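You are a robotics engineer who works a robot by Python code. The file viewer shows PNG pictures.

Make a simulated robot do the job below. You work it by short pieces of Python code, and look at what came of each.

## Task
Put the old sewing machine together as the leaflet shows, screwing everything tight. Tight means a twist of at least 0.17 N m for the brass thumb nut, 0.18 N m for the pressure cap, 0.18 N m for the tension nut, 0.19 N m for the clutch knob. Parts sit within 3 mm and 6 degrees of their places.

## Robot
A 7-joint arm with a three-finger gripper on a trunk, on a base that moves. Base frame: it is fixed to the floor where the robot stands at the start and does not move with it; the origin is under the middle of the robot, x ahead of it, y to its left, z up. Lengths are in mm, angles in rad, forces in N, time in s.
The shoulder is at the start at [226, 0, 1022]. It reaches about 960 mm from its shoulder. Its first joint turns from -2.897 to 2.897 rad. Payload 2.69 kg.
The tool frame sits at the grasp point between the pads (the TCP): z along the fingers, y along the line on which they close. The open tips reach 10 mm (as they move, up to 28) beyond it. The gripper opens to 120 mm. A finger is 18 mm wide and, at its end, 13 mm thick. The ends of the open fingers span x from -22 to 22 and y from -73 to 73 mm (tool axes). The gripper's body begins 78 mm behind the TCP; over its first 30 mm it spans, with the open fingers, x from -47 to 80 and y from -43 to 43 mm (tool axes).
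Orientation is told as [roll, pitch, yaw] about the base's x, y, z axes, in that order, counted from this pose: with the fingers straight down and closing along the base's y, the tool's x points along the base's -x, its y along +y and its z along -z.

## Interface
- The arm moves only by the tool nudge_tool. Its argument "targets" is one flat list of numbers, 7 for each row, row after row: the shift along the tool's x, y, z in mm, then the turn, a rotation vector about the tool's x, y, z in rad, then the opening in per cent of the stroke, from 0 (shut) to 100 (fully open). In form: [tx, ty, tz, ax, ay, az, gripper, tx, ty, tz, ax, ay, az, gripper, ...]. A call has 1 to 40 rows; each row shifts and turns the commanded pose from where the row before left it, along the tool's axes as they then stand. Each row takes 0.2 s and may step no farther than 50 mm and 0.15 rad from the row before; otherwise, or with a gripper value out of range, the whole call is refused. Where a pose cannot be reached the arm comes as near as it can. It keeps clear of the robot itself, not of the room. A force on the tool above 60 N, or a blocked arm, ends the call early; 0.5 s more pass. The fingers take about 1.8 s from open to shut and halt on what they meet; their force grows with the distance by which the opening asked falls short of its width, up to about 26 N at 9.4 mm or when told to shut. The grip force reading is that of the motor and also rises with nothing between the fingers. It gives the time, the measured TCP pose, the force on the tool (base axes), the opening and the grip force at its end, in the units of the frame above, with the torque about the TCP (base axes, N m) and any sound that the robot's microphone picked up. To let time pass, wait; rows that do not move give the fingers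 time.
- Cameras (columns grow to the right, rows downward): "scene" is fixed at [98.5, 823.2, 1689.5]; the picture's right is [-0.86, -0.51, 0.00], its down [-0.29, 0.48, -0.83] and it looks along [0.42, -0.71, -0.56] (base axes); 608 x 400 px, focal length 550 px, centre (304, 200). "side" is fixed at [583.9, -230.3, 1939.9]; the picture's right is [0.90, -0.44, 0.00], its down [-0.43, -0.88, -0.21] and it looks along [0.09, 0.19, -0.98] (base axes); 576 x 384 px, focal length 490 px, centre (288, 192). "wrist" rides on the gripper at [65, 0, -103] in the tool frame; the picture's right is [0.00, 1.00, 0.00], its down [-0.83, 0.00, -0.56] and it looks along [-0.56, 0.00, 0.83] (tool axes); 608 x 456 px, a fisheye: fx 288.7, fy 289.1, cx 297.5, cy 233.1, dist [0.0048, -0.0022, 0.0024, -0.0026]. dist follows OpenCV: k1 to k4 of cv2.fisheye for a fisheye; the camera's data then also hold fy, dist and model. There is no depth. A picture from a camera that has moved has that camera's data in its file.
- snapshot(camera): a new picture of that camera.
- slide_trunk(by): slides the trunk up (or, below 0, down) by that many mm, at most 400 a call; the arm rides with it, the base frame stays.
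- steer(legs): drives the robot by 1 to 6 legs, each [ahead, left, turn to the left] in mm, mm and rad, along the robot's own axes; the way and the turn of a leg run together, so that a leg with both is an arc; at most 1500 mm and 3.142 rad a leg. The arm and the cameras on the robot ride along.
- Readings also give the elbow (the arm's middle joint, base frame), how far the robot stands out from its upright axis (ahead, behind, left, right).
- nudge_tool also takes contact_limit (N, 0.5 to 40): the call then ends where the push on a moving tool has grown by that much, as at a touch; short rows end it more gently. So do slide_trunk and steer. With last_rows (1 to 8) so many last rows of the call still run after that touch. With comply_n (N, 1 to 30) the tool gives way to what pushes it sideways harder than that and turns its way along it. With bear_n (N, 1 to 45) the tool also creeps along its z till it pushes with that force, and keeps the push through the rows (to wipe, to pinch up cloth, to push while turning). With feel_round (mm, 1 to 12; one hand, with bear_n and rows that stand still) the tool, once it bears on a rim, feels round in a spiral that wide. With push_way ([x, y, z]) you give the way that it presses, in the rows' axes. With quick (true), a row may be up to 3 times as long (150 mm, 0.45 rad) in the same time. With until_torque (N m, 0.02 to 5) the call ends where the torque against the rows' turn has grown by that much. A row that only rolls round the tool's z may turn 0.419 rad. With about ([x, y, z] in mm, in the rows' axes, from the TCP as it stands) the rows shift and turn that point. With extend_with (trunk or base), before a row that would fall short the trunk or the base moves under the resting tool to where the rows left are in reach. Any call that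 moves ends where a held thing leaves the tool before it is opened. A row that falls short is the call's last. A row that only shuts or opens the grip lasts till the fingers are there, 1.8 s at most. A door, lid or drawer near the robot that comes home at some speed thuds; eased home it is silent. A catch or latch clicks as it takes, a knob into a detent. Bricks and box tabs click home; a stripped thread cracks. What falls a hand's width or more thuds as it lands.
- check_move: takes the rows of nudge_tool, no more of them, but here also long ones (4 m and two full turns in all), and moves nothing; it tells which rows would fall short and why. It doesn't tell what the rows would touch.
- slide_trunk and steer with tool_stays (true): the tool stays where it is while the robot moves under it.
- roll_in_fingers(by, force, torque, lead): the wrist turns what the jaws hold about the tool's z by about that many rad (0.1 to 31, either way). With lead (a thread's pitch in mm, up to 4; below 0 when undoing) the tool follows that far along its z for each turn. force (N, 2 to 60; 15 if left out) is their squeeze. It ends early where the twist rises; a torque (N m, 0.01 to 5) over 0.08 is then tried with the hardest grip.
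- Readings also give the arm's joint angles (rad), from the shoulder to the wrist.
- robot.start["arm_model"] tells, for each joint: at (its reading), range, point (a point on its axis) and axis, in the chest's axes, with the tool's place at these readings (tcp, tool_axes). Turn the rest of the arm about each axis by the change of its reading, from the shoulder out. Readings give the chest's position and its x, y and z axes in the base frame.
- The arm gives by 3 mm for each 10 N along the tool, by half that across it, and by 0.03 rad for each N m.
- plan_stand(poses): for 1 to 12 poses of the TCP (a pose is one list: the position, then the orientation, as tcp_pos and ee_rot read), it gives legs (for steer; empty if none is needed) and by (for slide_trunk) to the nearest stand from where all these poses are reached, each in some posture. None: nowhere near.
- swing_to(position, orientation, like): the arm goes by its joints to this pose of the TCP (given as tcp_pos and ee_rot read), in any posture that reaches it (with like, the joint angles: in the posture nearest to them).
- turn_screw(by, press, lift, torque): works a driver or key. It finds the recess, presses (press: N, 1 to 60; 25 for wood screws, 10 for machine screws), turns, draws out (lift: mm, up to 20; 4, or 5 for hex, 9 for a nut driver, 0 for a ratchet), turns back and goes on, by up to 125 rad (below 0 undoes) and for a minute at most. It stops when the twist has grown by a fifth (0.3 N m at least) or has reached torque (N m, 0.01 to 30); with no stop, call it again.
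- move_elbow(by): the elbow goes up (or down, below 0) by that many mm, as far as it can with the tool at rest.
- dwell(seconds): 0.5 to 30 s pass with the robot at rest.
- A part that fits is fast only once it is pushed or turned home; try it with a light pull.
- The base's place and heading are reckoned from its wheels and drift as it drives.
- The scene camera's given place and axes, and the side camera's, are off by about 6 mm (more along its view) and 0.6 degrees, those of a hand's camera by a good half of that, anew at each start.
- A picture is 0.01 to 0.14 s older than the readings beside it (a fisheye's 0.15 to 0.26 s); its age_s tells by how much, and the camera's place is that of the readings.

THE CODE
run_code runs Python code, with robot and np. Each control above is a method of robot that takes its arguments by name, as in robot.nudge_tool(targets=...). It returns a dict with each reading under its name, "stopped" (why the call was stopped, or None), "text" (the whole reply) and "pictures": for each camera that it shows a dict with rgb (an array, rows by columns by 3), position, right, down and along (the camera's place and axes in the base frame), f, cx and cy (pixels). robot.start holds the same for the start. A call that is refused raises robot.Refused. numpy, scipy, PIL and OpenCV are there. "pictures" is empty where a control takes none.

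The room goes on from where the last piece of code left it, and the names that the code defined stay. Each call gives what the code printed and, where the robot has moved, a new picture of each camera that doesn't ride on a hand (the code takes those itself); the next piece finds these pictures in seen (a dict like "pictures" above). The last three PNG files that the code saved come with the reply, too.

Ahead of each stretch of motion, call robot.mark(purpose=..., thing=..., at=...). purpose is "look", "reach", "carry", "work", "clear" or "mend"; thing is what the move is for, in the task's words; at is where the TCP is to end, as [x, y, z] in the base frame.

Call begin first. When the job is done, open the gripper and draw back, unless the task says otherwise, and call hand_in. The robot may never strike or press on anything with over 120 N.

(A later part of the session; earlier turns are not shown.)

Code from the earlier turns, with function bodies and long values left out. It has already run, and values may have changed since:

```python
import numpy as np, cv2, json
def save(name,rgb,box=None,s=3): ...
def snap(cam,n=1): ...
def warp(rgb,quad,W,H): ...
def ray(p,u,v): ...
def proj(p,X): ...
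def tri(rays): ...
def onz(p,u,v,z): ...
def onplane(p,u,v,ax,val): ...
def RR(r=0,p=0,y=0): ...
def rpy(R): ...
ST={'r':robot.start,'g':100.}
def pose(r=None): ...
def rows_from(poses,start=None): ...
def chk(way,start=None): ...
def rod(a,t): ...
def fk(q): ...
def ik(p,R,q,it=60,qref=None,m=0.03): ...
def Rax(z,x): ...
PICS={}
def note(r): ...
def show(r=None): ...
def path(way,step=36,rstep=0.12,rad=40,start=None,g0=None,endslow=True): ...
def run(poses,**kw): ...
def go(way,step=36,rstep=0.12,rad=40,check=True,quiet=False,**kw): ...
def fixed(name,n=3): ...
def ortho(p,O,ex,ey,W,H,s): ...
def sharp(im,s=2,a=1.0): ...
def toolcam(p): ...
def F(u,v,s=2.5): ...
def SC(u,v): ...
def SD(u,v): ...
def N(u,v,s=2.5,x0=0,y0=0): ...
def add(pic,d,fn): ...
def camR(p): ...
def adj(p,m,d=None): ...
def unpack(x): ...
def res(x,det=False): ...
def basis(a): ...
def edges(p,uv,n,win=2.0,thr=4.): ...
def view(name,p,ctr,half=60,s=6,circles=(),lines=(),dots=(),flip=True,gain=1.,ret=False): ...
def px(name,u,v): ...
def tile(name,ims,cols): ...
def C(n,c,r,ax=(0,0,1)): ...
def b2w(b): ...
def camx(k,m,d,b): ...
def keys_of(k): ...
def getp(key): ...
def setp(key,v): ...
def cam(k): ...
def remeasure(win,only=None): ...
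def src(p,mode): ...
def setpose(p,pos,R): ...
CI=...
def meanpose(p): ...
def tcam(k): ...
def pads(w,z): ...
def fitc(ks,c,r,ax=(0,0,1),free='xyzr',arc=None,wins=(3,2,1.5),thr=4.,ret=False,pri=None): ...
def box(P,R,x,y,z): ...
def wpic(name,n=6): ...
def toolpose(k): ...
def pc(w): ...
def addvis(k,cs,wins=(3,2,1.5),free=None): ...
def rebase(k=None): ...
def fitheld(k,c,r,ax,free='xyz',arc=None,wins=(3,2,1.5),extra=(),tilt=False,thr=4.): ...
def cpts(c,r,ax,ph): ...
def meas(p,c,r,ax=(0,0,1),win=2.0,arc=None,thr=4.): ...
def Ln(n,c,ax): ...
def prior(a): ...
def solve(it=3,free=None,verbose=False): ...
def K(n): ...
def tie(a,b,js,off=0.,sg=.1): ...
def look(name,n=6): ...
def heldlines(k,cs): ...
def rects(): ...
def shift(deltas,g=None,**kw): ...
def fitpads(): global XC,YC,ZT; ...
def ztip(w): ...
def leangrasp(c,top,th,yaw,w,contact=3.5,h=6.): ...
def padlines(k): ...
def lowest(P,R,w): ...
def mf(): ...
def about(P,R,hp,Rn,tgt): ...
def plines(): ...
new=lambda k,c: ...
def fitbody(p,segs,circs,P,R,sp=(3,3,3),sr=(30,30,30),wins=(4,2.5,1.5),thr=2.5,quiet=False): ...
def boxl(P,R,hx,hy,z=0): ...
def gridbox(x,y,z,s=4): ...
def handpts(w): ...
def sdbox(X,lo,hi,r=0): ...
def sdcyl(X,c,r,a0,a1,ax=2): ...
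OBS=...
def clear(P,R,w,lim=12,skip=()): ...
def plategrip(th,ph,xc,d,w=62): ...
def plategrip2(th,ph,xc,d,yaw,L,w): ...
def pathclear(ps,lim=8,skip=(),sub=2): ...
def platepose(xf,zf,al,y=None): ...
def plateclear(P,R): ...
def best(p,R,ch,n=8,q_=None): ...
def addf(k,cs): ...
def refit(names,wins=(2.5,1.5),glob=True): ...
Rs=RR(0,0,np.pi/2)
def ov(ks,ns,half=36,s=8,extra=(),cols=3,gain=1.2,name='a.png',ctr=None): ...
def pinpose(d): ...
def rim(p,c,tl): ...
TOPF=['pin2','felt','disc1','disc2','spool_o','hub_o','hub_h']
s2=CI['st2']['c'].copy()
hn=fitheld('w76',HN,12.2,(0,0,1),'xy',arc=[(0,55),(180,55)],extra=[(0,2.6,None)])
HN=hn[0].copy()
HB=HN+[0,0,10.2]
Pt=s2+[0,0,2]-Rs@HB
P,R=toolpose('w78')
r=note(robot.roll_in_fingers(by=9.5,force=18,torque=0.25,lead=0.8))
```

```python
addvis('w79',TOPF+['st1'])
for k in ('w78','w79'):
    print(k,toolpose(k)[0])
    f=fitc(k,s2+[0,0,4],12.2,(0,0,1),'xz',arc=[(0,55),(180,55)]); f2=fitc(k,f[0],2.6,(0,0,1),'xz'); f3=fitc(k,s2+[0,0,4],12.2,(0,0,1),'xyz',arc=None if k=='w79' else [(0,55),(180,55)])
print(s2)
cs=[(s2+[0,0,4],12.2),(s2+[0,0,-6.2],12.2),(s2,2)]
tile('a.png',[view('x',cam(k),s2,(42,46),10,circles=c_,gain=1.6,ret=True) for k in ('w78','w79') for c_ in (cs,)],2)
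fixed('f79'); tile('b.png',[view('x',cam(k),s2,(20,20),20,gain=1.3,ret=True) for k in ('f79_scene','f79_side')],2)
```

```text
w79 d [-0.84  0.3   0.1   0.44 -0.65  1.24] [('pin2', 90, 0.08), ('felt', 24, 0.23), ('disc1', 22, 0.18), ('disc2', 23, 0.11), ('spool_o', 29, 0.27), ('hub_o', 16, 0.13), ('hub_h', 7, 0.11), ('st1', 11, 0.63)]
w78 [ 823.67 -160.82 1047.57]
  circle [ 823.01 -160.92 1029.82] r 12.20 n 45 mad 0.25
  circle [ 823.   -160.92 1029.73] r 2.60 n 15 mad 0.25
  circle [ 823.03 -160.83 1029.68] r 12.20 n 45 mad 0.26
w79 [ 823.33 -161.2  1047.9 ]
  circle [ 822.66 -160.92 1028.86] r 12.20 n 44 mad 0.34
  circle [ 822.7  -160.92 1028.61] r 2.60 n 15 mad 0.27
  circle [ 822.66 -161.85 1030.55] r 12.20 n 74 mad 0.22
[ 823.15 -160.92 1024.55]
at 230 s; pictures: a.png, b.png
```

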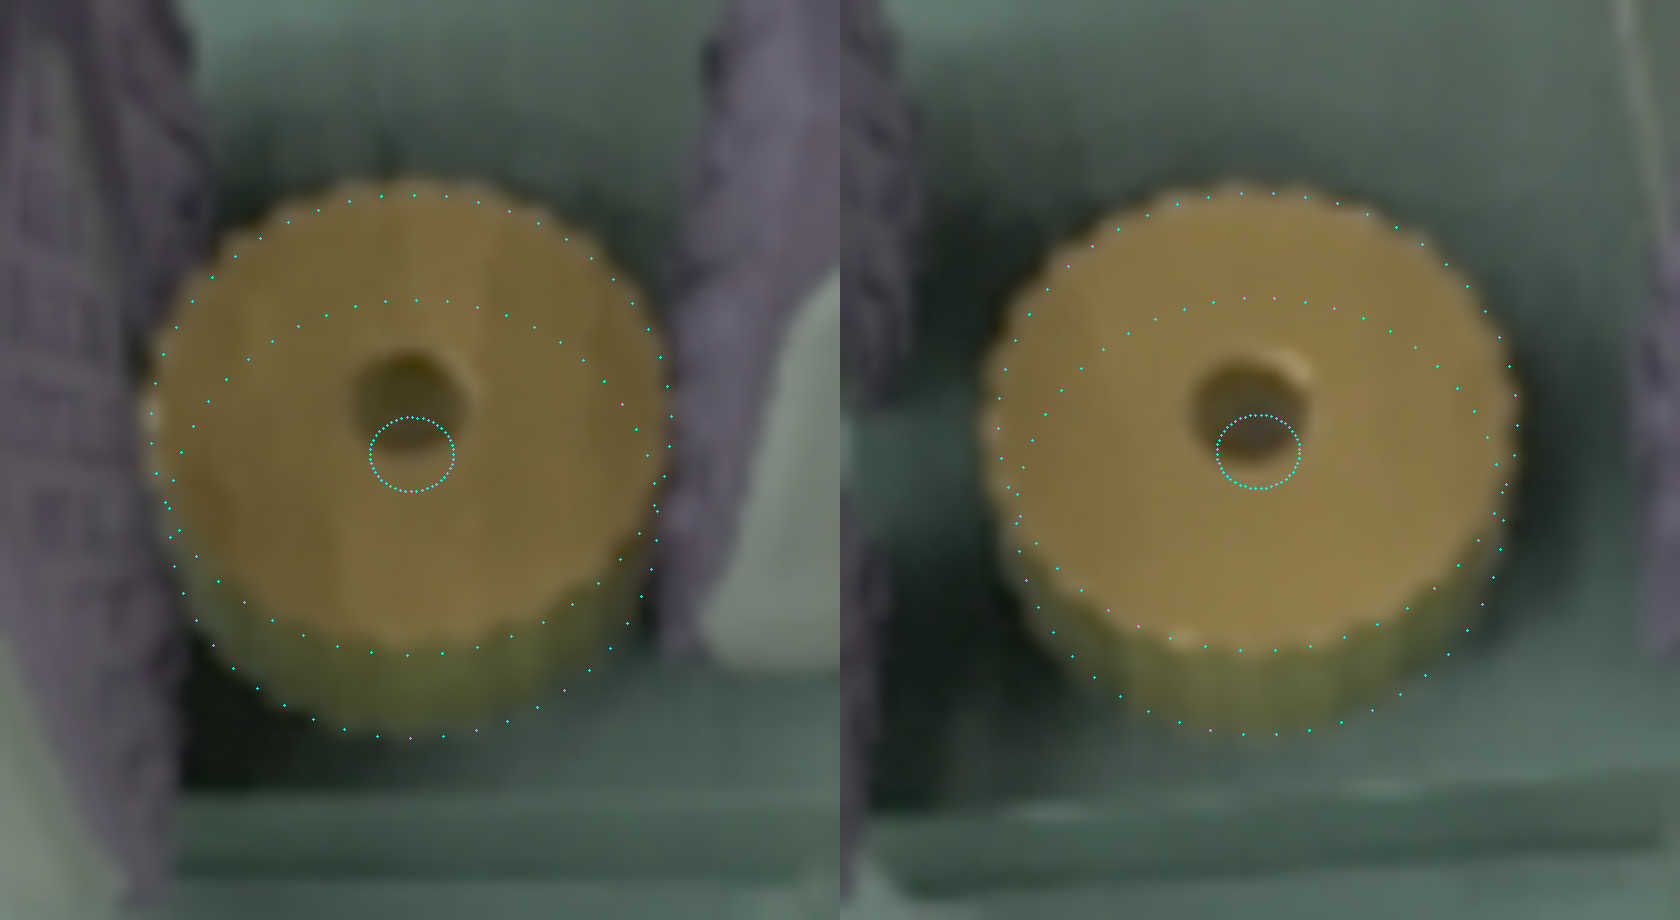

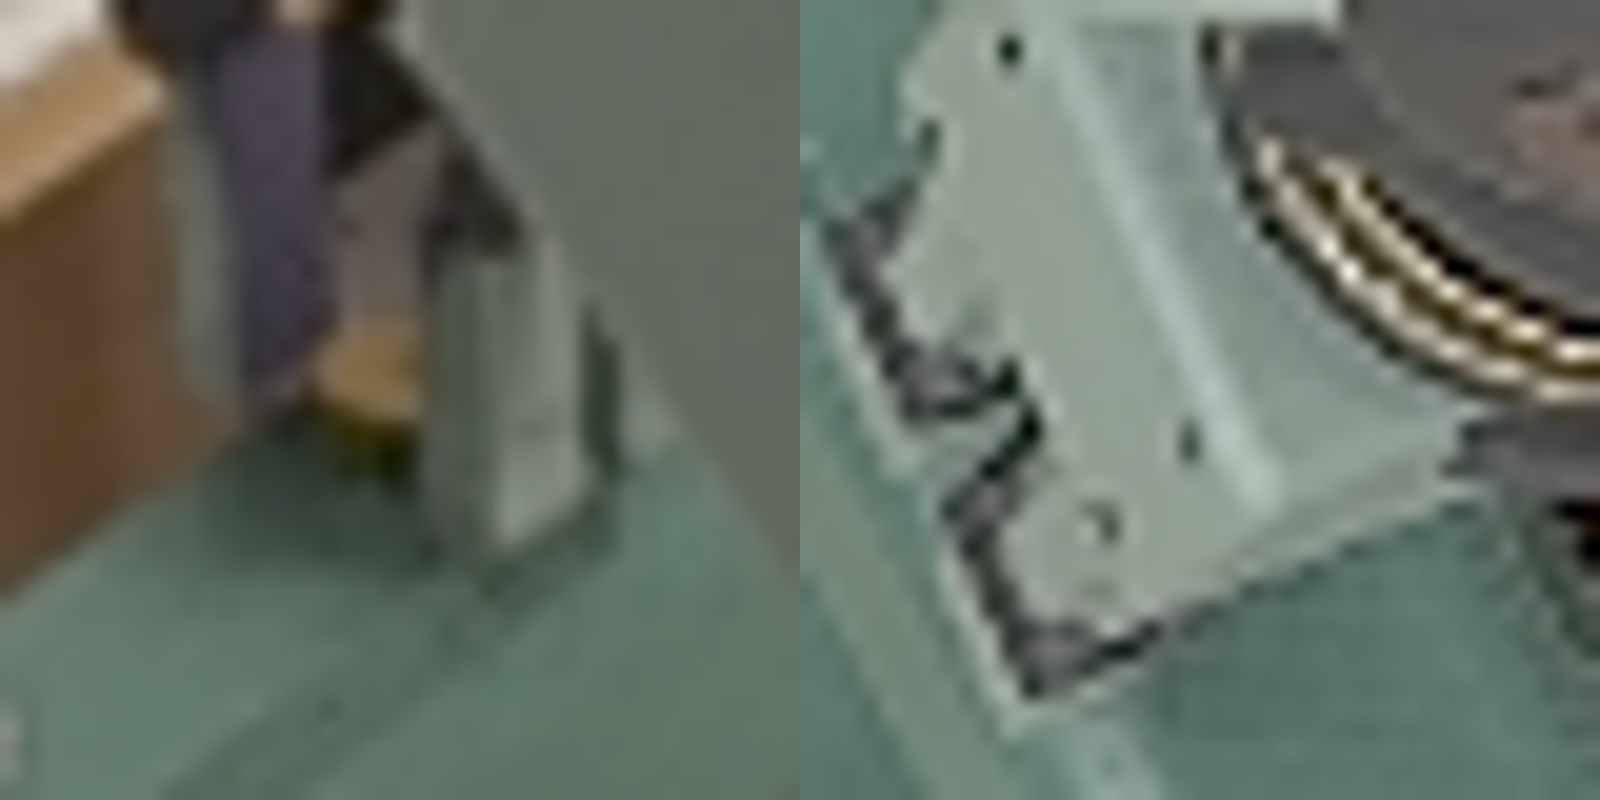

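```python
P47,R47=toolpose('w47'); print('cover top',(P47+R47@[0,0,17.4])[2], 'w42 check',toolpose('w42')[0][2]-CI['cov1']['c'][2])
for k in ('w77','w78'): P,R=toolpose(k); print(k,'nut top',P+R@HN)
print('nut top on board',CI['nutB_o']['c'][2],CI['nutA_o']['c'][2],'bottom',CI['nutB_b']['c'][2], 'w75',toolpose('w75')[0])
print([ (k,PICS[k]['tcp'][0]) for k in ('w47','w78','w79')])
# cover's near edge seen in w63 and w79
tile('a.png',[view('x',cam(k),[823,-176,1015],(60,40),7,lines=[[(802,-176,z),(844,-176,z)] for z in (1018.5,1010.5)],gain=1.6,ret=True) for k in ('w63','w76','w78','w79')],2)
```

```text
cover top 1019.4730547347194 w42 check 17.937313555554965
w77 nut top [ 822.92 -160.88 1037.06]
w78 nut top [ 823.02 -160.57 1029.01]
nut top on board 776.5536551813731 776.5298651114891 bottom 765.8449341513037 w75 [567.85  88.55 795.73]
[('w47', array([ 823.5, -117.5, 1037.6])), ('w78', array([ 824.5, -161.7, 1047.8])), ('w79', array([ 824.3, -162. , 1047.8]))]
at 230 s; pictures: a.png
```

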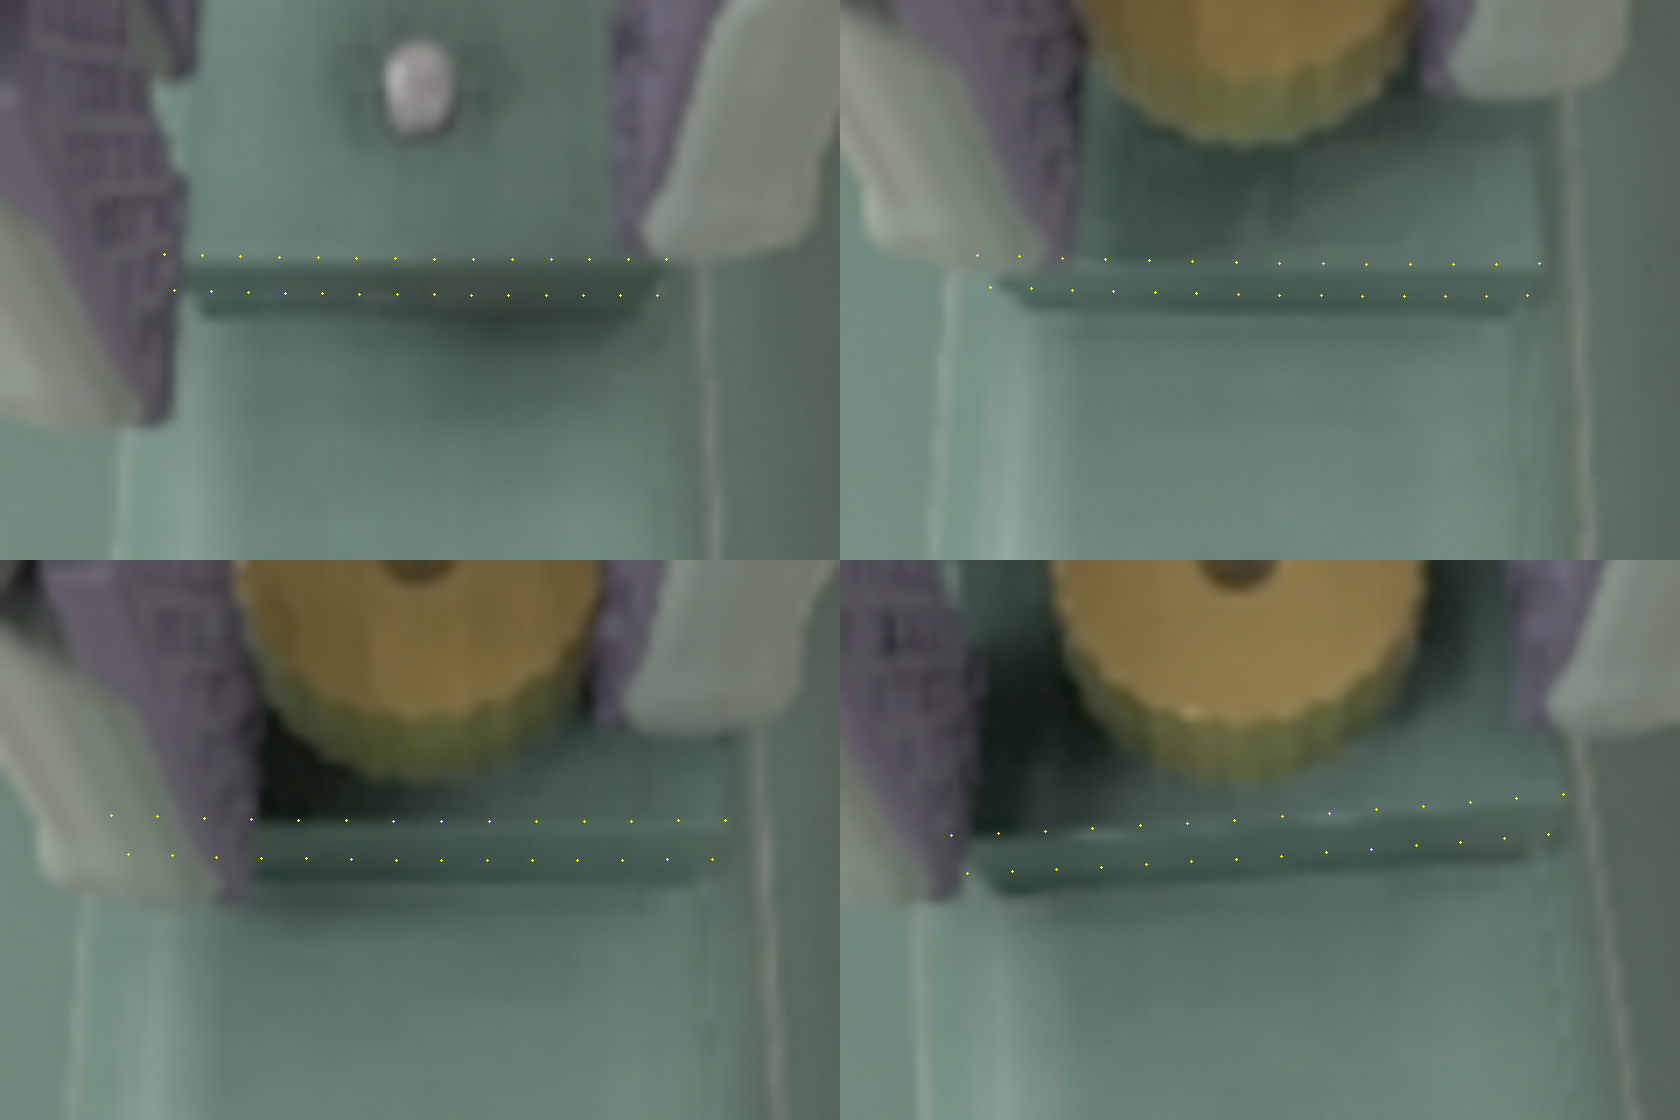

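```python
rebase('w79')
r=shift([(0,0,0,pc(16))])
r=shift([(0,0,1),(0,0,1),(0,0,1),(0,0,0),(0,0,0),(0,0,0)]); print(mf())
look('w80'); print(mf()); addvis('w80',TOPF+['st1'])
print(toolpose('w80')[0]); f=fitc('w80',s2+[0,0,5],12.2,(0,0,1),'xz',arc=[(0,55),(180,55)],wins=(4,3,2,1.5))
```

```text
t 231.2 tcp [824.3, -162.1, 1047.7] rot [-0.003, 0.0, 1.485] F [-0.4, -0.2, 0.4] T [0.01, -0.04, 0.01] w 23.8 gf 18.5 stop None
   q [-0.255, 1.977, 1.477, 0.951, 1.283, 1.874, 0.894] elb [552.5, 48.3, 1164.0] chest [125.2, -0.2, 1019.9]
    ['mean force: [-0.1, -0.04, 0.09]', "joints allow a turn about the tool's z of: [2.094, -3.84]"]
t 232.5 tcp [824.1, -162.1, 1051.8] rot [-0.003, 0.0, 1.485] F [0.9, -0.7, -0.3] T [0.0, 0.0, -0.01] w 23.8 gf 15.1 stop None
   q [-0.25, 1.983, 1.475, 0.941, 1.283, 1.88, 0.899] elb [553.3, 45.7, 1162.3] chest [125.2, -0.2, 1019.9]
    ['mean force: [-0.14, -0.11, -0.47]', "joints allow a turn about the tool's z of: [2.094, -3.84]"]
[-0.14 -0.11 -0.47]
[ 0.18  0.04 -0.15]
w80 d [-0.89  0.26 -0.13  0.26 -1.66  1.2 ] [('pin2', 88, 0.17), ('felt', 23, 0.16), ('disc1', 22, 0.14), ('disc2', 23, 0.11), ('spool_o', 29, 0.27), ('hub_o', 16, 0.12), ('hub_h', 7, 0.12), ('st1', 9, 0.63)]
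[ 823.45 -161.22 1051.48]
  circle [ 822.91 -160.92 1032.55] r 12.20 n 44 mad 0.20
at 233 s; pictures: scene, side
```

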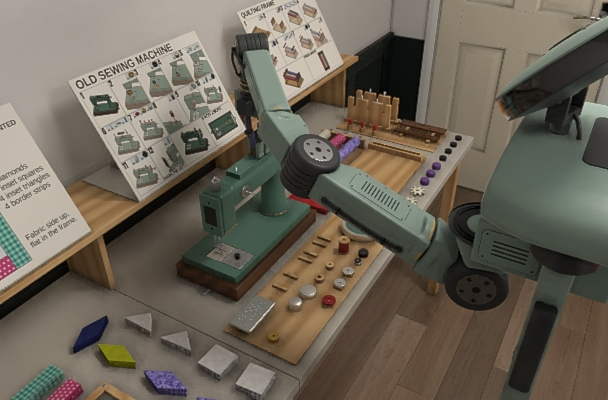

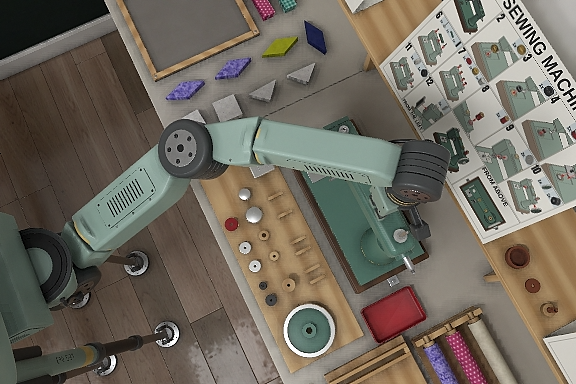

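```python
P,R=toolpose('w80'); hn=fitheld('w80',[-0.5,0.7,19.2],12.2,(0,0,1),'xy',arc=[(0,55),(180,55)],extra=[(0,2.6,None)]); HN=hn[0].copy(); HB=HN+[0,0,10.3]
print(P+R@HB-s2)
robot.mark(purpose='mend',thing='brass thumb nut',at=[float(x) for x in P-[0,0,2]])
rebase('w80')
r=shift([(0,0,3),(0,0,4)])
look('w81'); addvis('w81',TOPF+['st1']); rebase('w81'); P,R=ST['cmd']; e=P+R@HB-s2; print(e)
r=shift([(-e[0],-e[1],-1.5),(0,0,-1)]+[(0,0,-.6)]*16,contact_limit=2.5)
look('w82'); print(mf()); addvis('w82',TOPF+['st1']); P,R=toolpose('w82'); print(P,P+R@HB-s2)
```

```text
held [-0.35  0.63 19.2 ] r 12.20 axis [  0.   0. 100.] n 59 mad 0.29
[-0.19  0.1  -2.58]
t 233.7 tcp [824.4, -162.4, 1057.1] rot [-0.003, 0.0, 1.486] F [-0.6, 0.1, -0.6] T [-0.06, 0.0, 0.0] w 23.8 gf 15.5 stop None
   q [-0.241, 1.991, 1.475, 0.92, 1.281, 1.892, 0.908] elb [553.4, 44.2, 1169.1] chest [125.2, -0.2, 1019.9]
    ["joints allow a turn about the tool's z of: [2.094, -3.84]"]
w81 d [-0.62  0.89  0.18 -0.41 -0.48  0.71] [('pin2', 84, 0.08), ('felt', 22, 0.19), ('disc1', 22, 0.18), ('disc2', 23, 0.16), ('spool_o', 28, 0.27), ('hub_o', 16, 0.19), ('hub_h', 7, 0.13), ('st1', 10, 0.5)]
[-0.56 -0.08  3.36]
t 238.3 tcp [824.2, -162.0, 1047.6] rot [-0.004, 0.0, 1.485] F [0.2, 0.3, 0.1] T [-0.01, 0.0, 0.01] w 23.8 gf 15.5 stop stopped in row 18: the force on the tool changed by as much as was asked; the commanded pose now lies on the row's line, as far along as the tool got
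   q [-0.253, 1.977, 1.477, 0.949, 1.285, 1.874, 0.895] elb [556.0, 48.3, 1165.2] chest [125.2, -0.2, 1019.9]
    ["joints allow a turn about the tool's z of: [2.094, -3.84]", "stopped in row 18: the force on the tool changed by as much as was asked; the commanded pose now lies on the row's line, as far along as the tool got"]
[ 0.01  0.34 -0.28]
w82 d [-0.3   0.35  0.16 -0.28  0.89  0.63] [('pin2', 90, 0.07), ('felt', 24, 0.21), ('disc1', 22, 0.14), ('disc2', 23, 0.19), ('spool_o', 30, 0.29), ('hub_o', 16, 0.15), ('hub_h', 7, 0.1), ('st1', 8, 0.54)]
[ 823.69 -161.38 1047.44] [ 0.01 -0.09 -6.62]
at 239 s; pictures: scene, side
```

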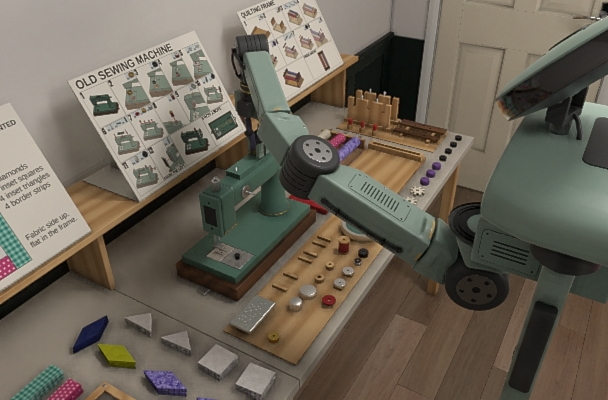

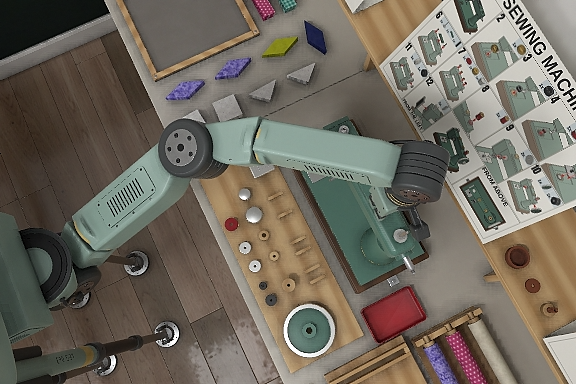

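```python
rebase('w82'); P,R=ST['cmd']
OBS['nut2']=lambda X:np.maximum(np.hypot(X[:,0]-823.1,X[:,1]+161)-12.5,X[:,2]-1029)
robot.mark(purpose='clear',thing='brass thumb nut',at=[float(x) for x in P+[0,0,22]])
r=shift([(0,0,0,pc(34))])
na=CI['nutA_o']['c'].copy(); Pg=na-Rs@np.array([-0.4,0.7,19.0]); print(na,Pg,clear(Pg,Rs,36,10,skip=('nutA',)))
way=[(P+[0,0,24],R,pc(35)),(np.array([750,-100,1070.]),Rs,pc(36)),(np.array([640,70,940.]),Rs,pc(36)),(Pg+[0,0,55],Rs,pc(36)),(Pg+[0,0,15],Rs,pc(36))]
print(pathclear(path(way,rad=25),6))
robot.mark(purpose='reach',thing='brass thumb nut',at=[float(x) for x in Pg])
r=go(way,rad=25)
look('w83'); addvis('w83',['nutA_o','nutA_h'])
P,R=toolpose('w83'); print(P-Pg,rpy(R)*1000)
view('a.png',cam('w83'),(304,228),(304,228),2,circles=[(CI[n]['c'],CI[n]['r']) for n in ('nutA_o','cap_o','knob2')],gain=1.2)
view('b.png',cam('w83'),na,(45,45),10,gain=1.6)
```

```text
t 239.6 tcp [824.2, -162.1, 1047.6] rot [-0.002, 0.0, 1.485] F [-0.1, -0.2, -0.7] T [0.06, -0.03, -0.04] w 34.1 gf 0.1 stop None
   q [-0.253, 1.977, 1.477, 0.949, 1.285, 1.874, 0.895] elb [556.0, 48.3, 1165.2] chest [125.2, -0.2, 1019.9]
    ['mean force: [0.4, -0.27, -0.06]', "joints allow a turn about the tool's z of: [2.094, -3.84]"]
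[589.69 139.11 776.53] [590.39 138.71 795.53] [(-0.8, 'f1tip', 'board'), (-0.8, 'f2tip', 'board'), (-0.8, 'thtip', 'board')]
[(0, (5.4, 'thtip', 'nut2'))]
t 243.2 tcp [590.6, 138.4, 809.5] rot [0.007, 0.002, 1.572] F [-0.5, -0.4, -0.6] T [-0.01, -0.01, 0.02] w 35.1 gf 0.0 stop None
   q [-1.459, 1.604, 1.511, 2.194, 1.506, 1.6, 0.833] elb [303.2, 355.7, 1030.5] chest [125.2, -0.2, 1019.9]
    ["joints allow a turn about the tool's z of: [2.094, -3.84]"]
   err [ 0.21 -0.31 -1.03] [-2.   7.   1.2]
w83 d [-0.27 -0.48 -0.36 -0.57  0.25  0.12] [('nutA_o', 68, 0.23), ('nutA_h', 14, 0.25)]
[-0.25 -0.62 14.04] [   5.02    2.58 1571.95]
at 244 s; pictures: scene, side, a.png, b.png
```

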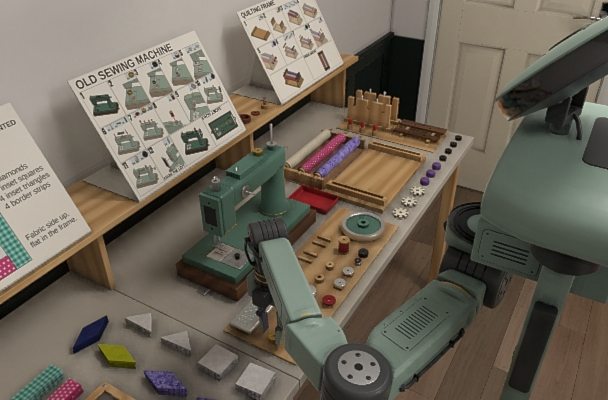

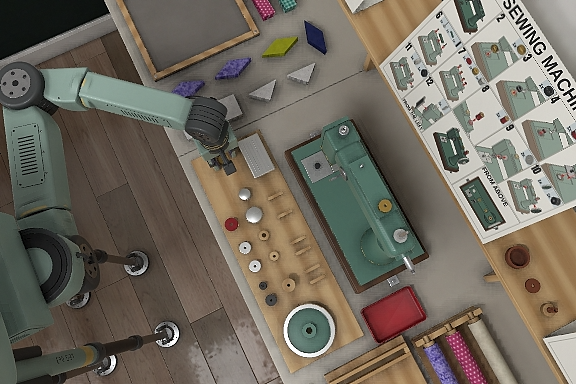

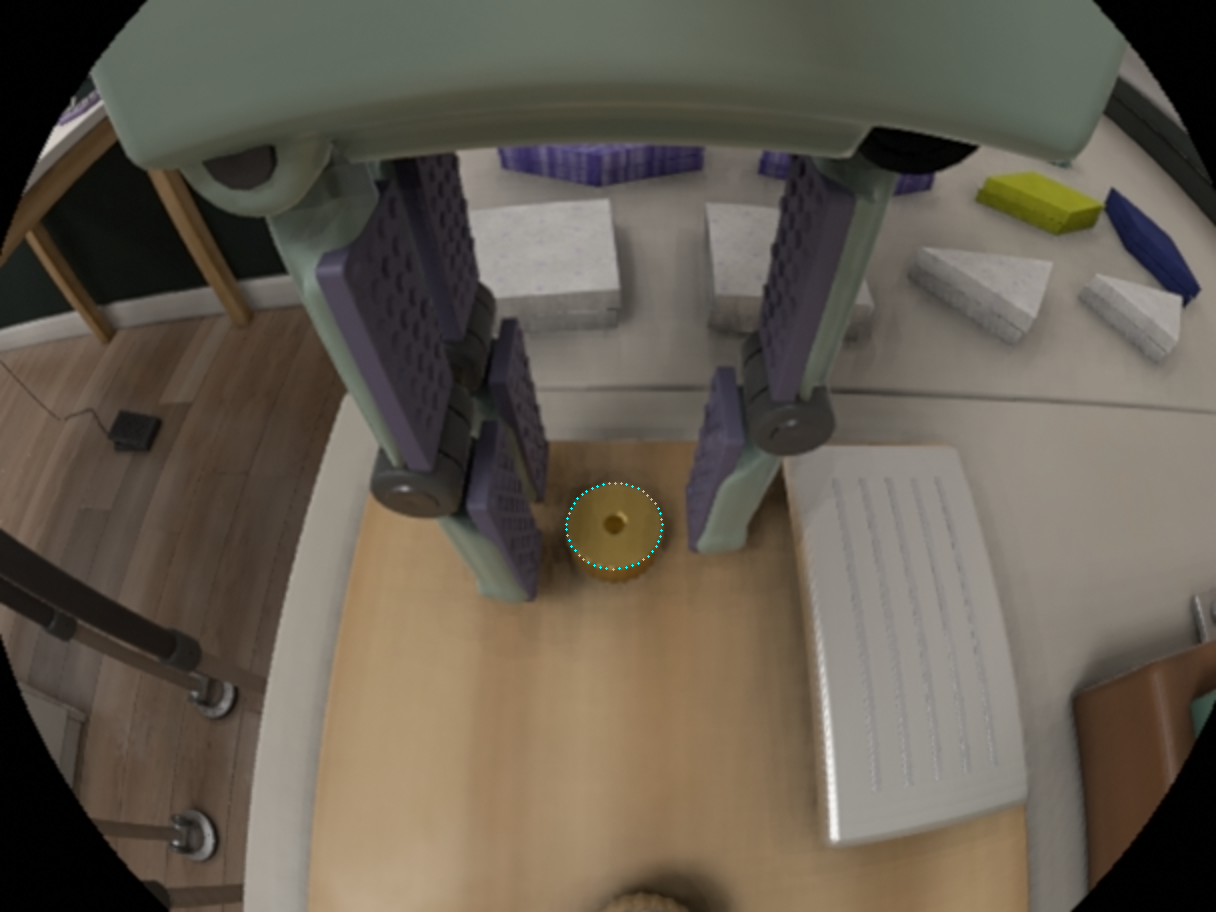

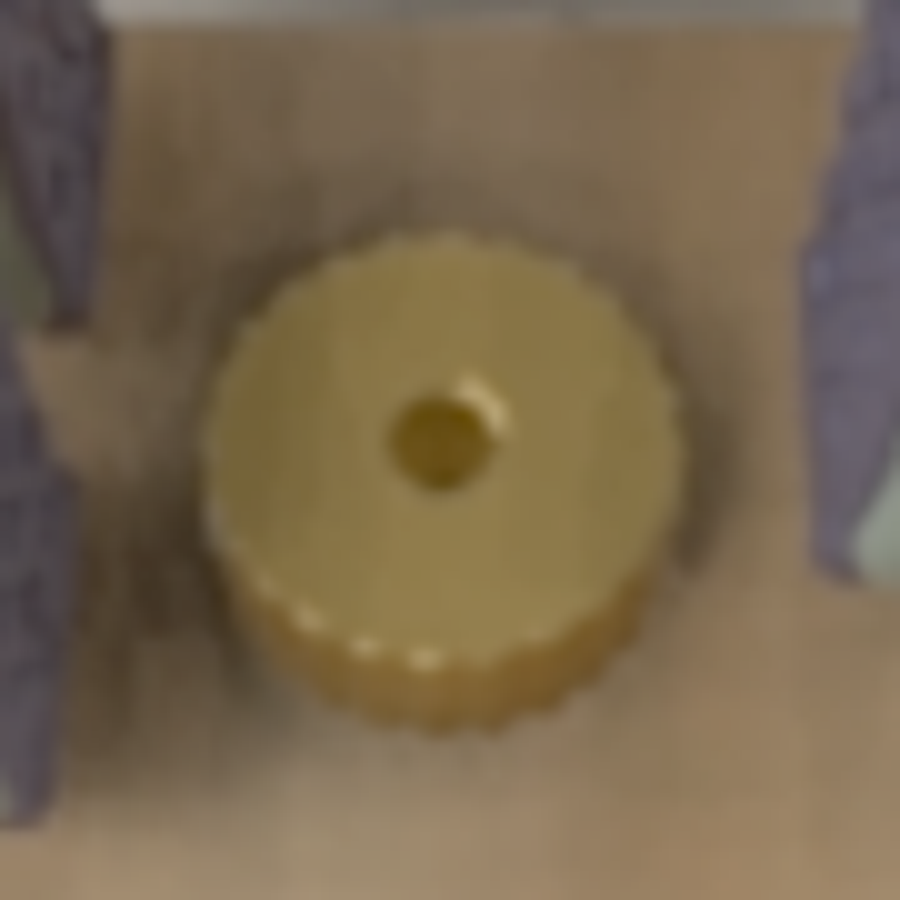

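```python
rebase('w83'); P,R=ST['cmd']
r=go([(Pg+[0,0,4],Rs,pc(33)),(Pg,Rs,pc(30))],step=8,contact_limit=3)
r=shift([(0,0,0,pc(14))])
look('w84'); print(mf())
P,R=toolpose('w84'); print(P-Pg,R.T@(na-P))
zt=(R.T@(na-P))[2]+(PICS['w84']['tcp'][0][2]-PICS['w83']['tcp'][0][2])*0+(toolpose('w83')[0][2]-PICS['w83']['tcp'][0][2])-(P[2]-PICS['w84']['tcp'][0][2])
hn=fitheld('w84',[-.4,.7,zt],12.2,(0,0,1),'xy',arc=[(0,55),(180,55)],extra=[(0,2.6,None)])
hn=fitheld('w84',[-.4,.7,zt],12.2,(0,0,1),'yz',arc=[(0,55),(180,55)],extra=[(0,2.6,None)])
HN=hn[0].copy(); HB=HN+[0,0,10.3]; s1=CI['st1']['c'].copy(); OBS.pop('nutA',None)
Pt=s1+[0,0,6]-Rs@HB; print(Pt); rebase('w84')
way=[(P+[3,-2,40],Rs,ST['g']),(np.array([635,70,900.]),Rs,ST['g']),(np.array([705,-25,1068.]),Rs,ST['g']),(Pt+[-25,8,8],Rs,ST['g']),(Pt,Rs,ST['g'])]
print(pathclear(path(way,step=28),8))
if 22<r['gripper_width']<25 and 17.5<HN[2]<20.8:
    robot.mark(purpose='carry',thing='brass thumb nut',at=[float(x) for x in Pt-[0,0,8]])
    r=go(way,step=28)
    look('w85'); print(mf())
    view('a.png',cam('w85'),(304,228),(304,228),2,circles=[(CI[n]['c'],CI[n]['r']) for n in ('st1','bush_o','felt','disc1','disc2','spool_o')]+heldlines('w85',hn[2]),gain=1.2)
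```

```text
t 244.8 tcp [589.9, 138.6, 795.8] rot [-0.002, -0.004, 1.573] F [0.9, -0.2, 0.4] T [-0.01, -0.04, -0.01] w 30.0 gf 0.1 stop None
   q [-1.463, 1.59, 1.545, 2.203, 1.545, 1.581, 0.827] elb [301.0, 353.2, 1027.0] chest [125.2, -0.2, 1019.9]
    ["joints allow a turn about the tool's z of: [2.094, -3.84]"]
   err [-0.49 -0.11  0.27] [ 4.  -2.   2.2]
t 245.6 tcp [589.9, 138.5, 795.9] rot [-0.004, -0.004, 1.573] F [0.7, -1.3, -0.3] T [0.04, 0.03, 0.0] w 23.9 gf 23.3 stop None
   q [-1.463, 1.59, 1.545, 2.203, 1.545, 1.581, 0.827] elb [301.0, 353.2, 1027.0] chest [125.2, -0.2, 1019.9]
    ['mean force: [-0.05, 0.01, -0.02]', "joints allow a turn about the tool's z of: [2.094, -3.84]"]
[-0.15  0.05 -0.42]
[-0.49  0.12  0.3 ] [-0.21  0.28 19.3 ]
  held [-0.51  0.18 19.14] r 12.20 axis [  0.   0. 100.] n 59 mad 0.23
  held [-0.4   0.18 18.94] r 12.20 axis [  0.   0. 100.] n 59 mad 0.23
[ 823.3   -71.31 1059.79]
[(18, (7.6, 'thtip', 'stud1'))]
t 250.3 tcp [824.3, -71.5, 1060.0] rot [0.004, 0.0, 1.572] F [0.0, -0.1, 0.0] T [0.02, 0.0, -0.01] w 23.9 gf 23.5 stop None
   q [-0.442, 1.99, 1.428, 1.021, 1.271, 1.902, 0.908] elb [534.9, 107.2, 1169.3] chest [125.3, -0.3, 1019.9]
    ["joints allow a turn about the tool's z of: [2.094, -3.84]"]
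   err [ 1.   -0.19  0.21] [-0.   4.   1.2]
[-0.2  -0.35 -0.22]
at 251 s; pictures: scene, side, a.png
```

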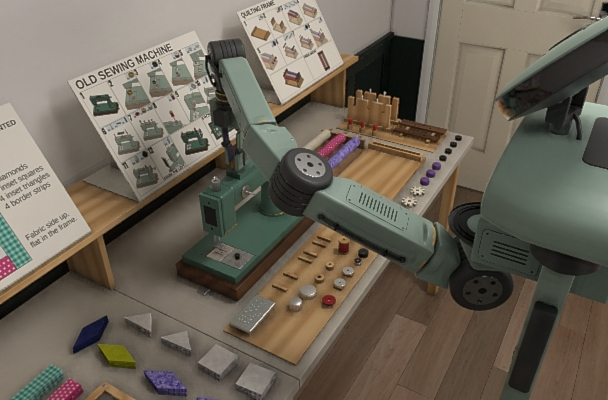

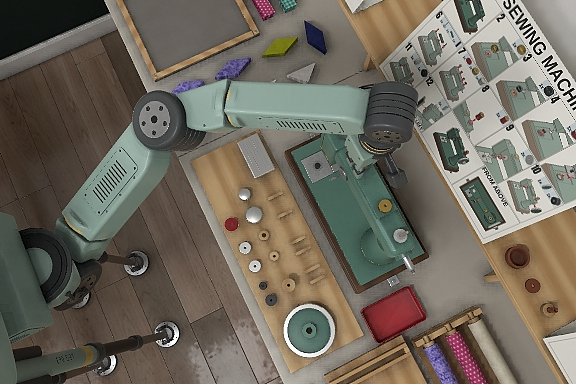

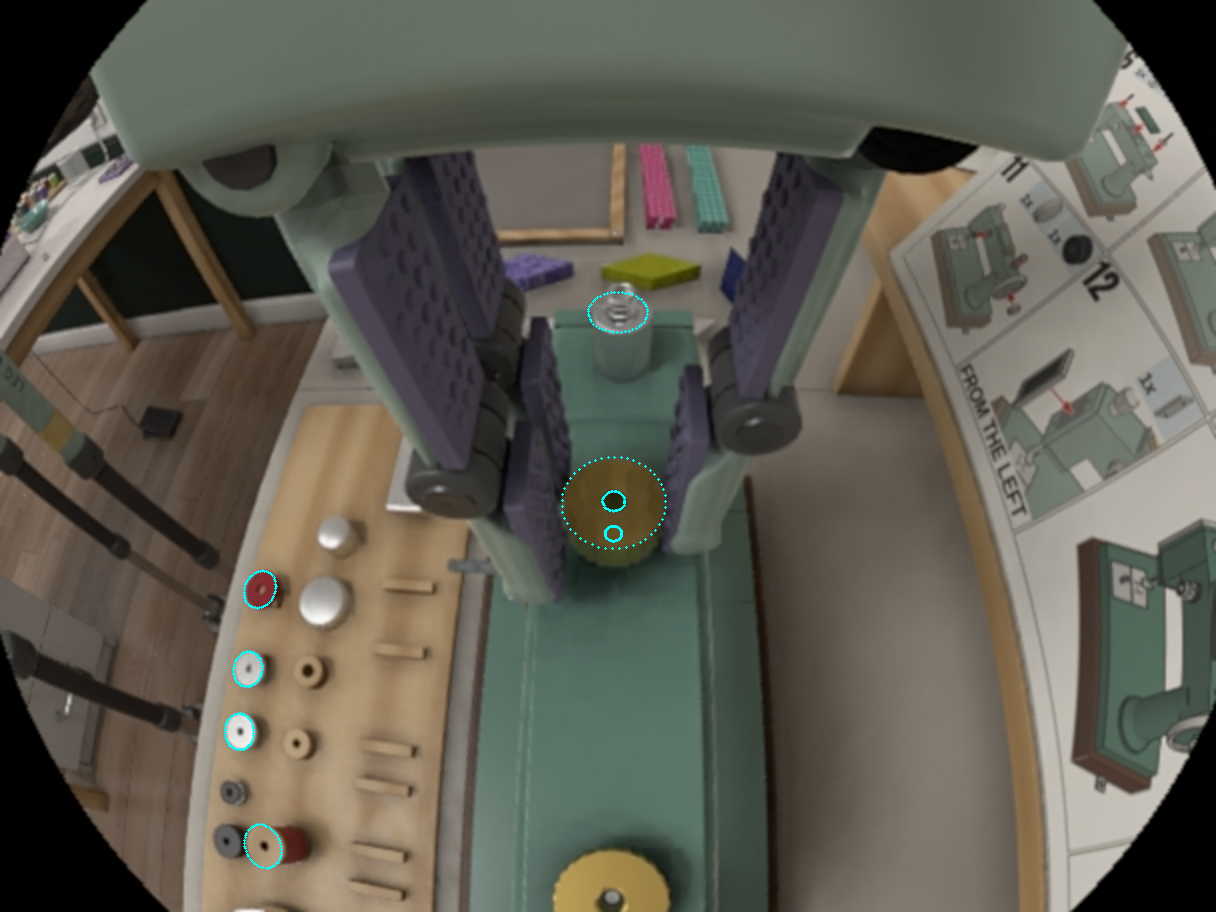

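```python
TOP1=['felt','disc1','disc2','spool_o','clutch_o',('bush_o',(0,80)),'st2']
addvis('w85',TOP1)
hn=fitheld('w85',HN,12.2,(0,0,1),'xy',arc=[(0,55),(180,55)],extra=[(0,2.6,None)]); HN=hn[0].copy(); HB=HN+[0,0,10.3]
rebase('w85'); P,R=ST['cmd']; e=P+R@HB-s1; print(e,rpy(R)*1000)
Pt=s1+[0,0,2.5]-Rs@HB
r=run([(P+(Pt-P)*[1,1,.6],Rs,ST['g']),(Pt,Rs,ST['g'])],contact_limit=3); show(r)
look('w86'); addvis('w86',TOP1); rebase('w86'); P,R=ST['cmd']; e=P+R@HB-s1; print(e,rpy(R)*1000)
if np.hypot(*e[:2])<1.2:
    r=shift([(-.8*e[0],-.8*e[1],-1.2),(0,0,-1)]+[(0,0,-.7)]*13,contact_limit=2.5)
    look('w87'); print(mf()); addvis('w87',TOP1[:-1]); P,R=toolpose('w87'); print(P,P+R@HB-s1)
view('a.png',cam('w85'),s2,(50,25),12,circles=[(s2,2)],gain=1.3)
```

```text
w85 d [-0.56  0.52  0.45 -1.11  0.71  2.51] [('felt', 25, 0.11), ('disc1', 23, 0.19), ('disc2', 24, 0.19), ('spool_o', 30, 0.17), ('clutch_o', 33, 0.17), ('bush_o', 17, 0.09), ('st2', 8, 0.28)]
  held [-0.33  0.05 18.94] r 12.20 axis [  0.   0. 100.] n 60 mad 0.24
[-0.36  0.74  7.15] [   3.74    0.32 1575.28]
t 251.6 tcp [824.8, -72.1, 1055.7] rot [0.005, 0.0, 1.566] F [-0.7, 0.4, -0.2] T [0.0, -0.02, 0.02] w 23.9 gf 23.7 stop None
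   q [-0.443, 1.983, 1.431, 1.03, 1.274, 1.894, 0.913] elb [536.2, 112.8, 1168.4] chest [125.2, -0.2, 1019.9]
    ["joints allow a turn about the tool's z of: [2.094, -3.84]"]
w86 d [-0.59  0.1   0.45  0.33 -1.43 -0.48] [('felt', 25, 0.11), ('disc1', 23, 0.21), ('disc2', 24, 0.13), ('spool_o', 30, 0.21), ('clutch_o', 33, 0.16), ('bush_o', 17, 0.04), ('st2', 9, 0.3)]
[ 0.86 -0.32  2.31] [   3.24   -0.12 1565.44]
t 254.1 tcp [823.1, -71.7, 1051.6] rot [0.003, 0.0, 1.566] F [-0.7, 0.1, -0.1] T [-0.02, -0.05, 0.02] w 23.9 gf 23.7 stop stopped in row 7: the force on the tool changed by as much as was asked; the commanded pose now lies on the row's line, as far along as the tool got
   q [-0.45, 1.977, 1.431, 1.044, 1.274, 1.887, 0.906] elb [538.2, 109.7, 1166.6] chest [125.2, -0.2, 1019.9]
    ["joints allow a turn about the tool's z of: [2.094, -3.84]", "stopped in row 7: the force on the tool changed by as much as was asked; the commanded pose now lies on the row's line, as far along as the tool got"]
[ 0.08  0.33 -0.03]
w87 d [ 0.11 -0.05  0.38 -1.03 -0.27 -0.22] [('felt', 26, 0.15), ('disc1', 24, 0.19), ('disc2', 24, 0.13), ('spool_o', 30, 0.17), ('clutch_o', 34, 0.13), ('bush_o', 17, 0.14)]
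[ 823.62  -71.67 1052.2 ] [ 0.38 -0.44 -1.59]
at 255 s; pictures: scene, side, a.png
```

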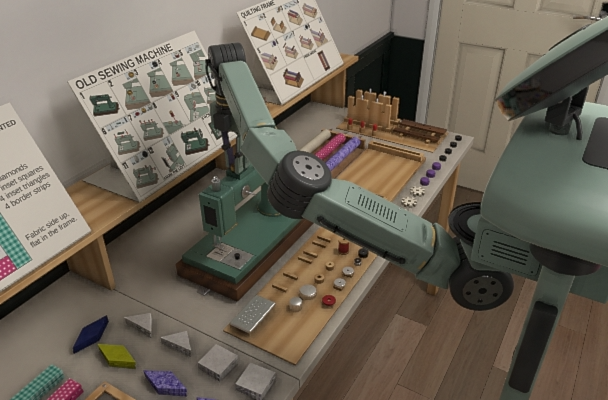

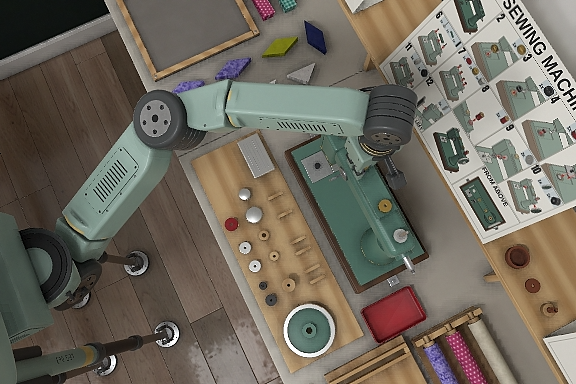

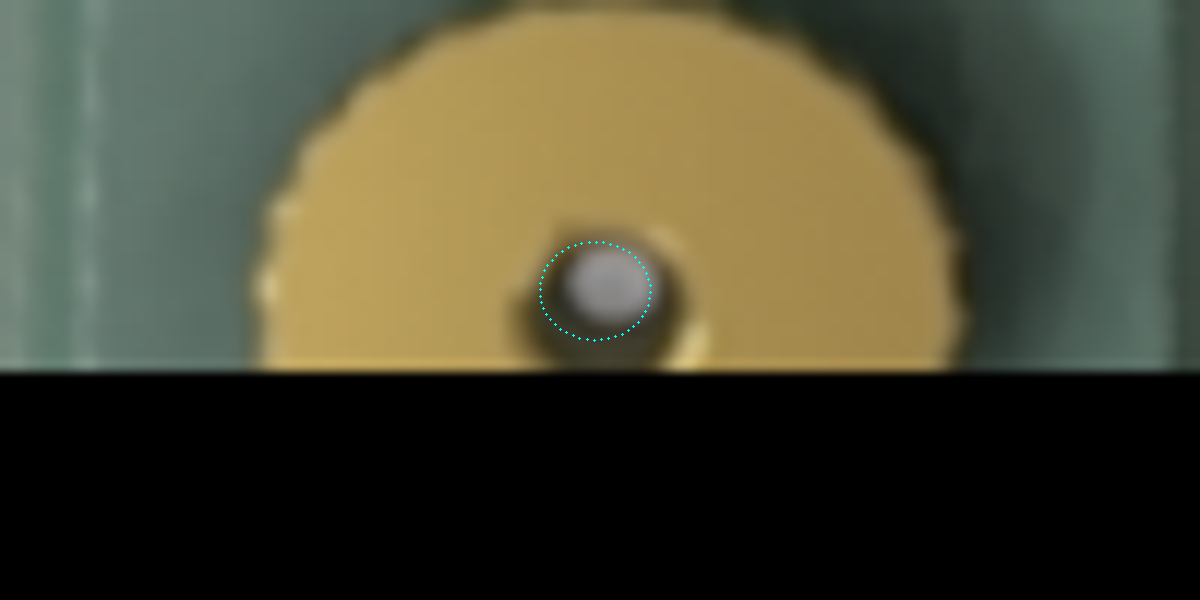

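```python
rebase('w87')
r=shift([(0,.25,-.7),(0,0,-.7),(0,0,-.6),(0,0,0),(0,0,0),(0,0,0)]); print(mf())
look('w88'); print(mf()); addvis('w88',TOP1[:-1]); P,R=toolpose('w88'); print(P,P+R@HB-s1)
```

```text
t 255.9 tcp [823.0, -71.7, 1051.6] rot [0.003, 0.0, 1.566] F [0.4, 0.3, 4.7] T [-0.02, 0.03, -0.01] w 23.9 gf 23.5 stop None
   q [-0.45, 1.976, 1.431, 1.042, 1.274, 1.887, 0.908] elb [538.4, 111.3, 1164.7] chest [125.0, -0.2, 1019.9]
    ['mean force: [1.17, 0.11, 4.39]', "joints allow a turn about the tool's z of: [2.094, -3.84]"]
[1.17 0.11 4.39]
[0.84 0.4  4.5 ]
w88 d [ 0.15 -0.03  0.35 -0.98 -0.42 -0.21] [('felt', 26, 0.13), ('disc1', 24, 0.21), ('disc2', 24, 0.17), ('spool_o', 30, 0.2), ('clutch_o', 34, 0.13), ('bush_o', 17, 0.14)]
[ 823.6   -71.64 1052.18] [ 0.37 -0.4  -1.61]
at 256 s; pictures: scene, side
```

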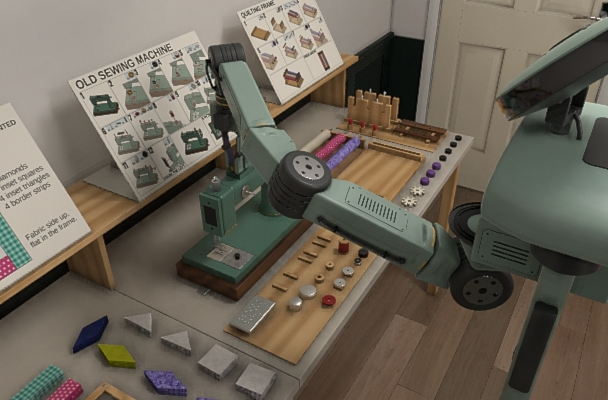

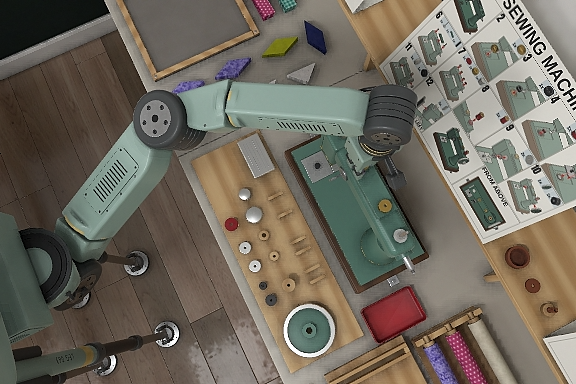

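```python
def roll(by,lead,force=18,torque=0.25):
    r=note(robot.roll_in_fingers(by=by,force=force,torque=torque,lead=lead)); show(r)
    ST['cmd']=pose(r); ST['g']=pc(r['gripper_width']); return r
robot.mark(purpose='work',thing='brass thumb nut',at=[float(x) for x in P-[0,0,5]])
r=roll(8,1.5)
look('w89'); addvis('w89',TOP1[:-1]); P,R=toolpose('w89'); print(P)
for k in ('w88','w89'): f=fitc(k,s1+[0.4,-.4,8 if k=='w88' else 6],12.2,(0,0,1),'xz',arc=[(0,55),(180,55)],wins=(4,3,2,1.5))
view('a.png',cam('w89'),s1,(70,60),7,circles=[f],gain=1.5)
```

```text
t 282.4 tcp [822.5, -72.1, 1050.8] rot [-0.001, 0.004, -0.15] F [-0.4, -0.6, -0.2] T [0.01, -0.01, 0.0] w 36.1 gf 0.0 stop None
   q [-0.442, 1.913, 1.325, 1.049, 1.375, 1.948, 2.604] elb [546.2, 114.2, 1147.3] chest [125.2, -0.2, 1019.9]
    ['mean force: [-0.03, -0.03, -0.67]', 'fingers rolled: 7.994', 'strokes: 4']
w89 d [ 0.31  0.55  0.73  0.74 -0.37  0.08] [('felt', 0, nan), ('disc1', 0, nan), ('disc2', 0, nan), ('spool_o', 0, nan), ('clutch_o', 0, nan), ('bush_o', 23, 0.15)]
[ 822.83  -71.35 1051.14]
  circle [ 823.52  -71.31 1033.02] r 12.20 n 44 mad 0.16
  circle [ 822.91  -71.31 1031.81] r 12.20 n 44 mad 0.18
at 283 s; pictures: scene, side, a.png
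```

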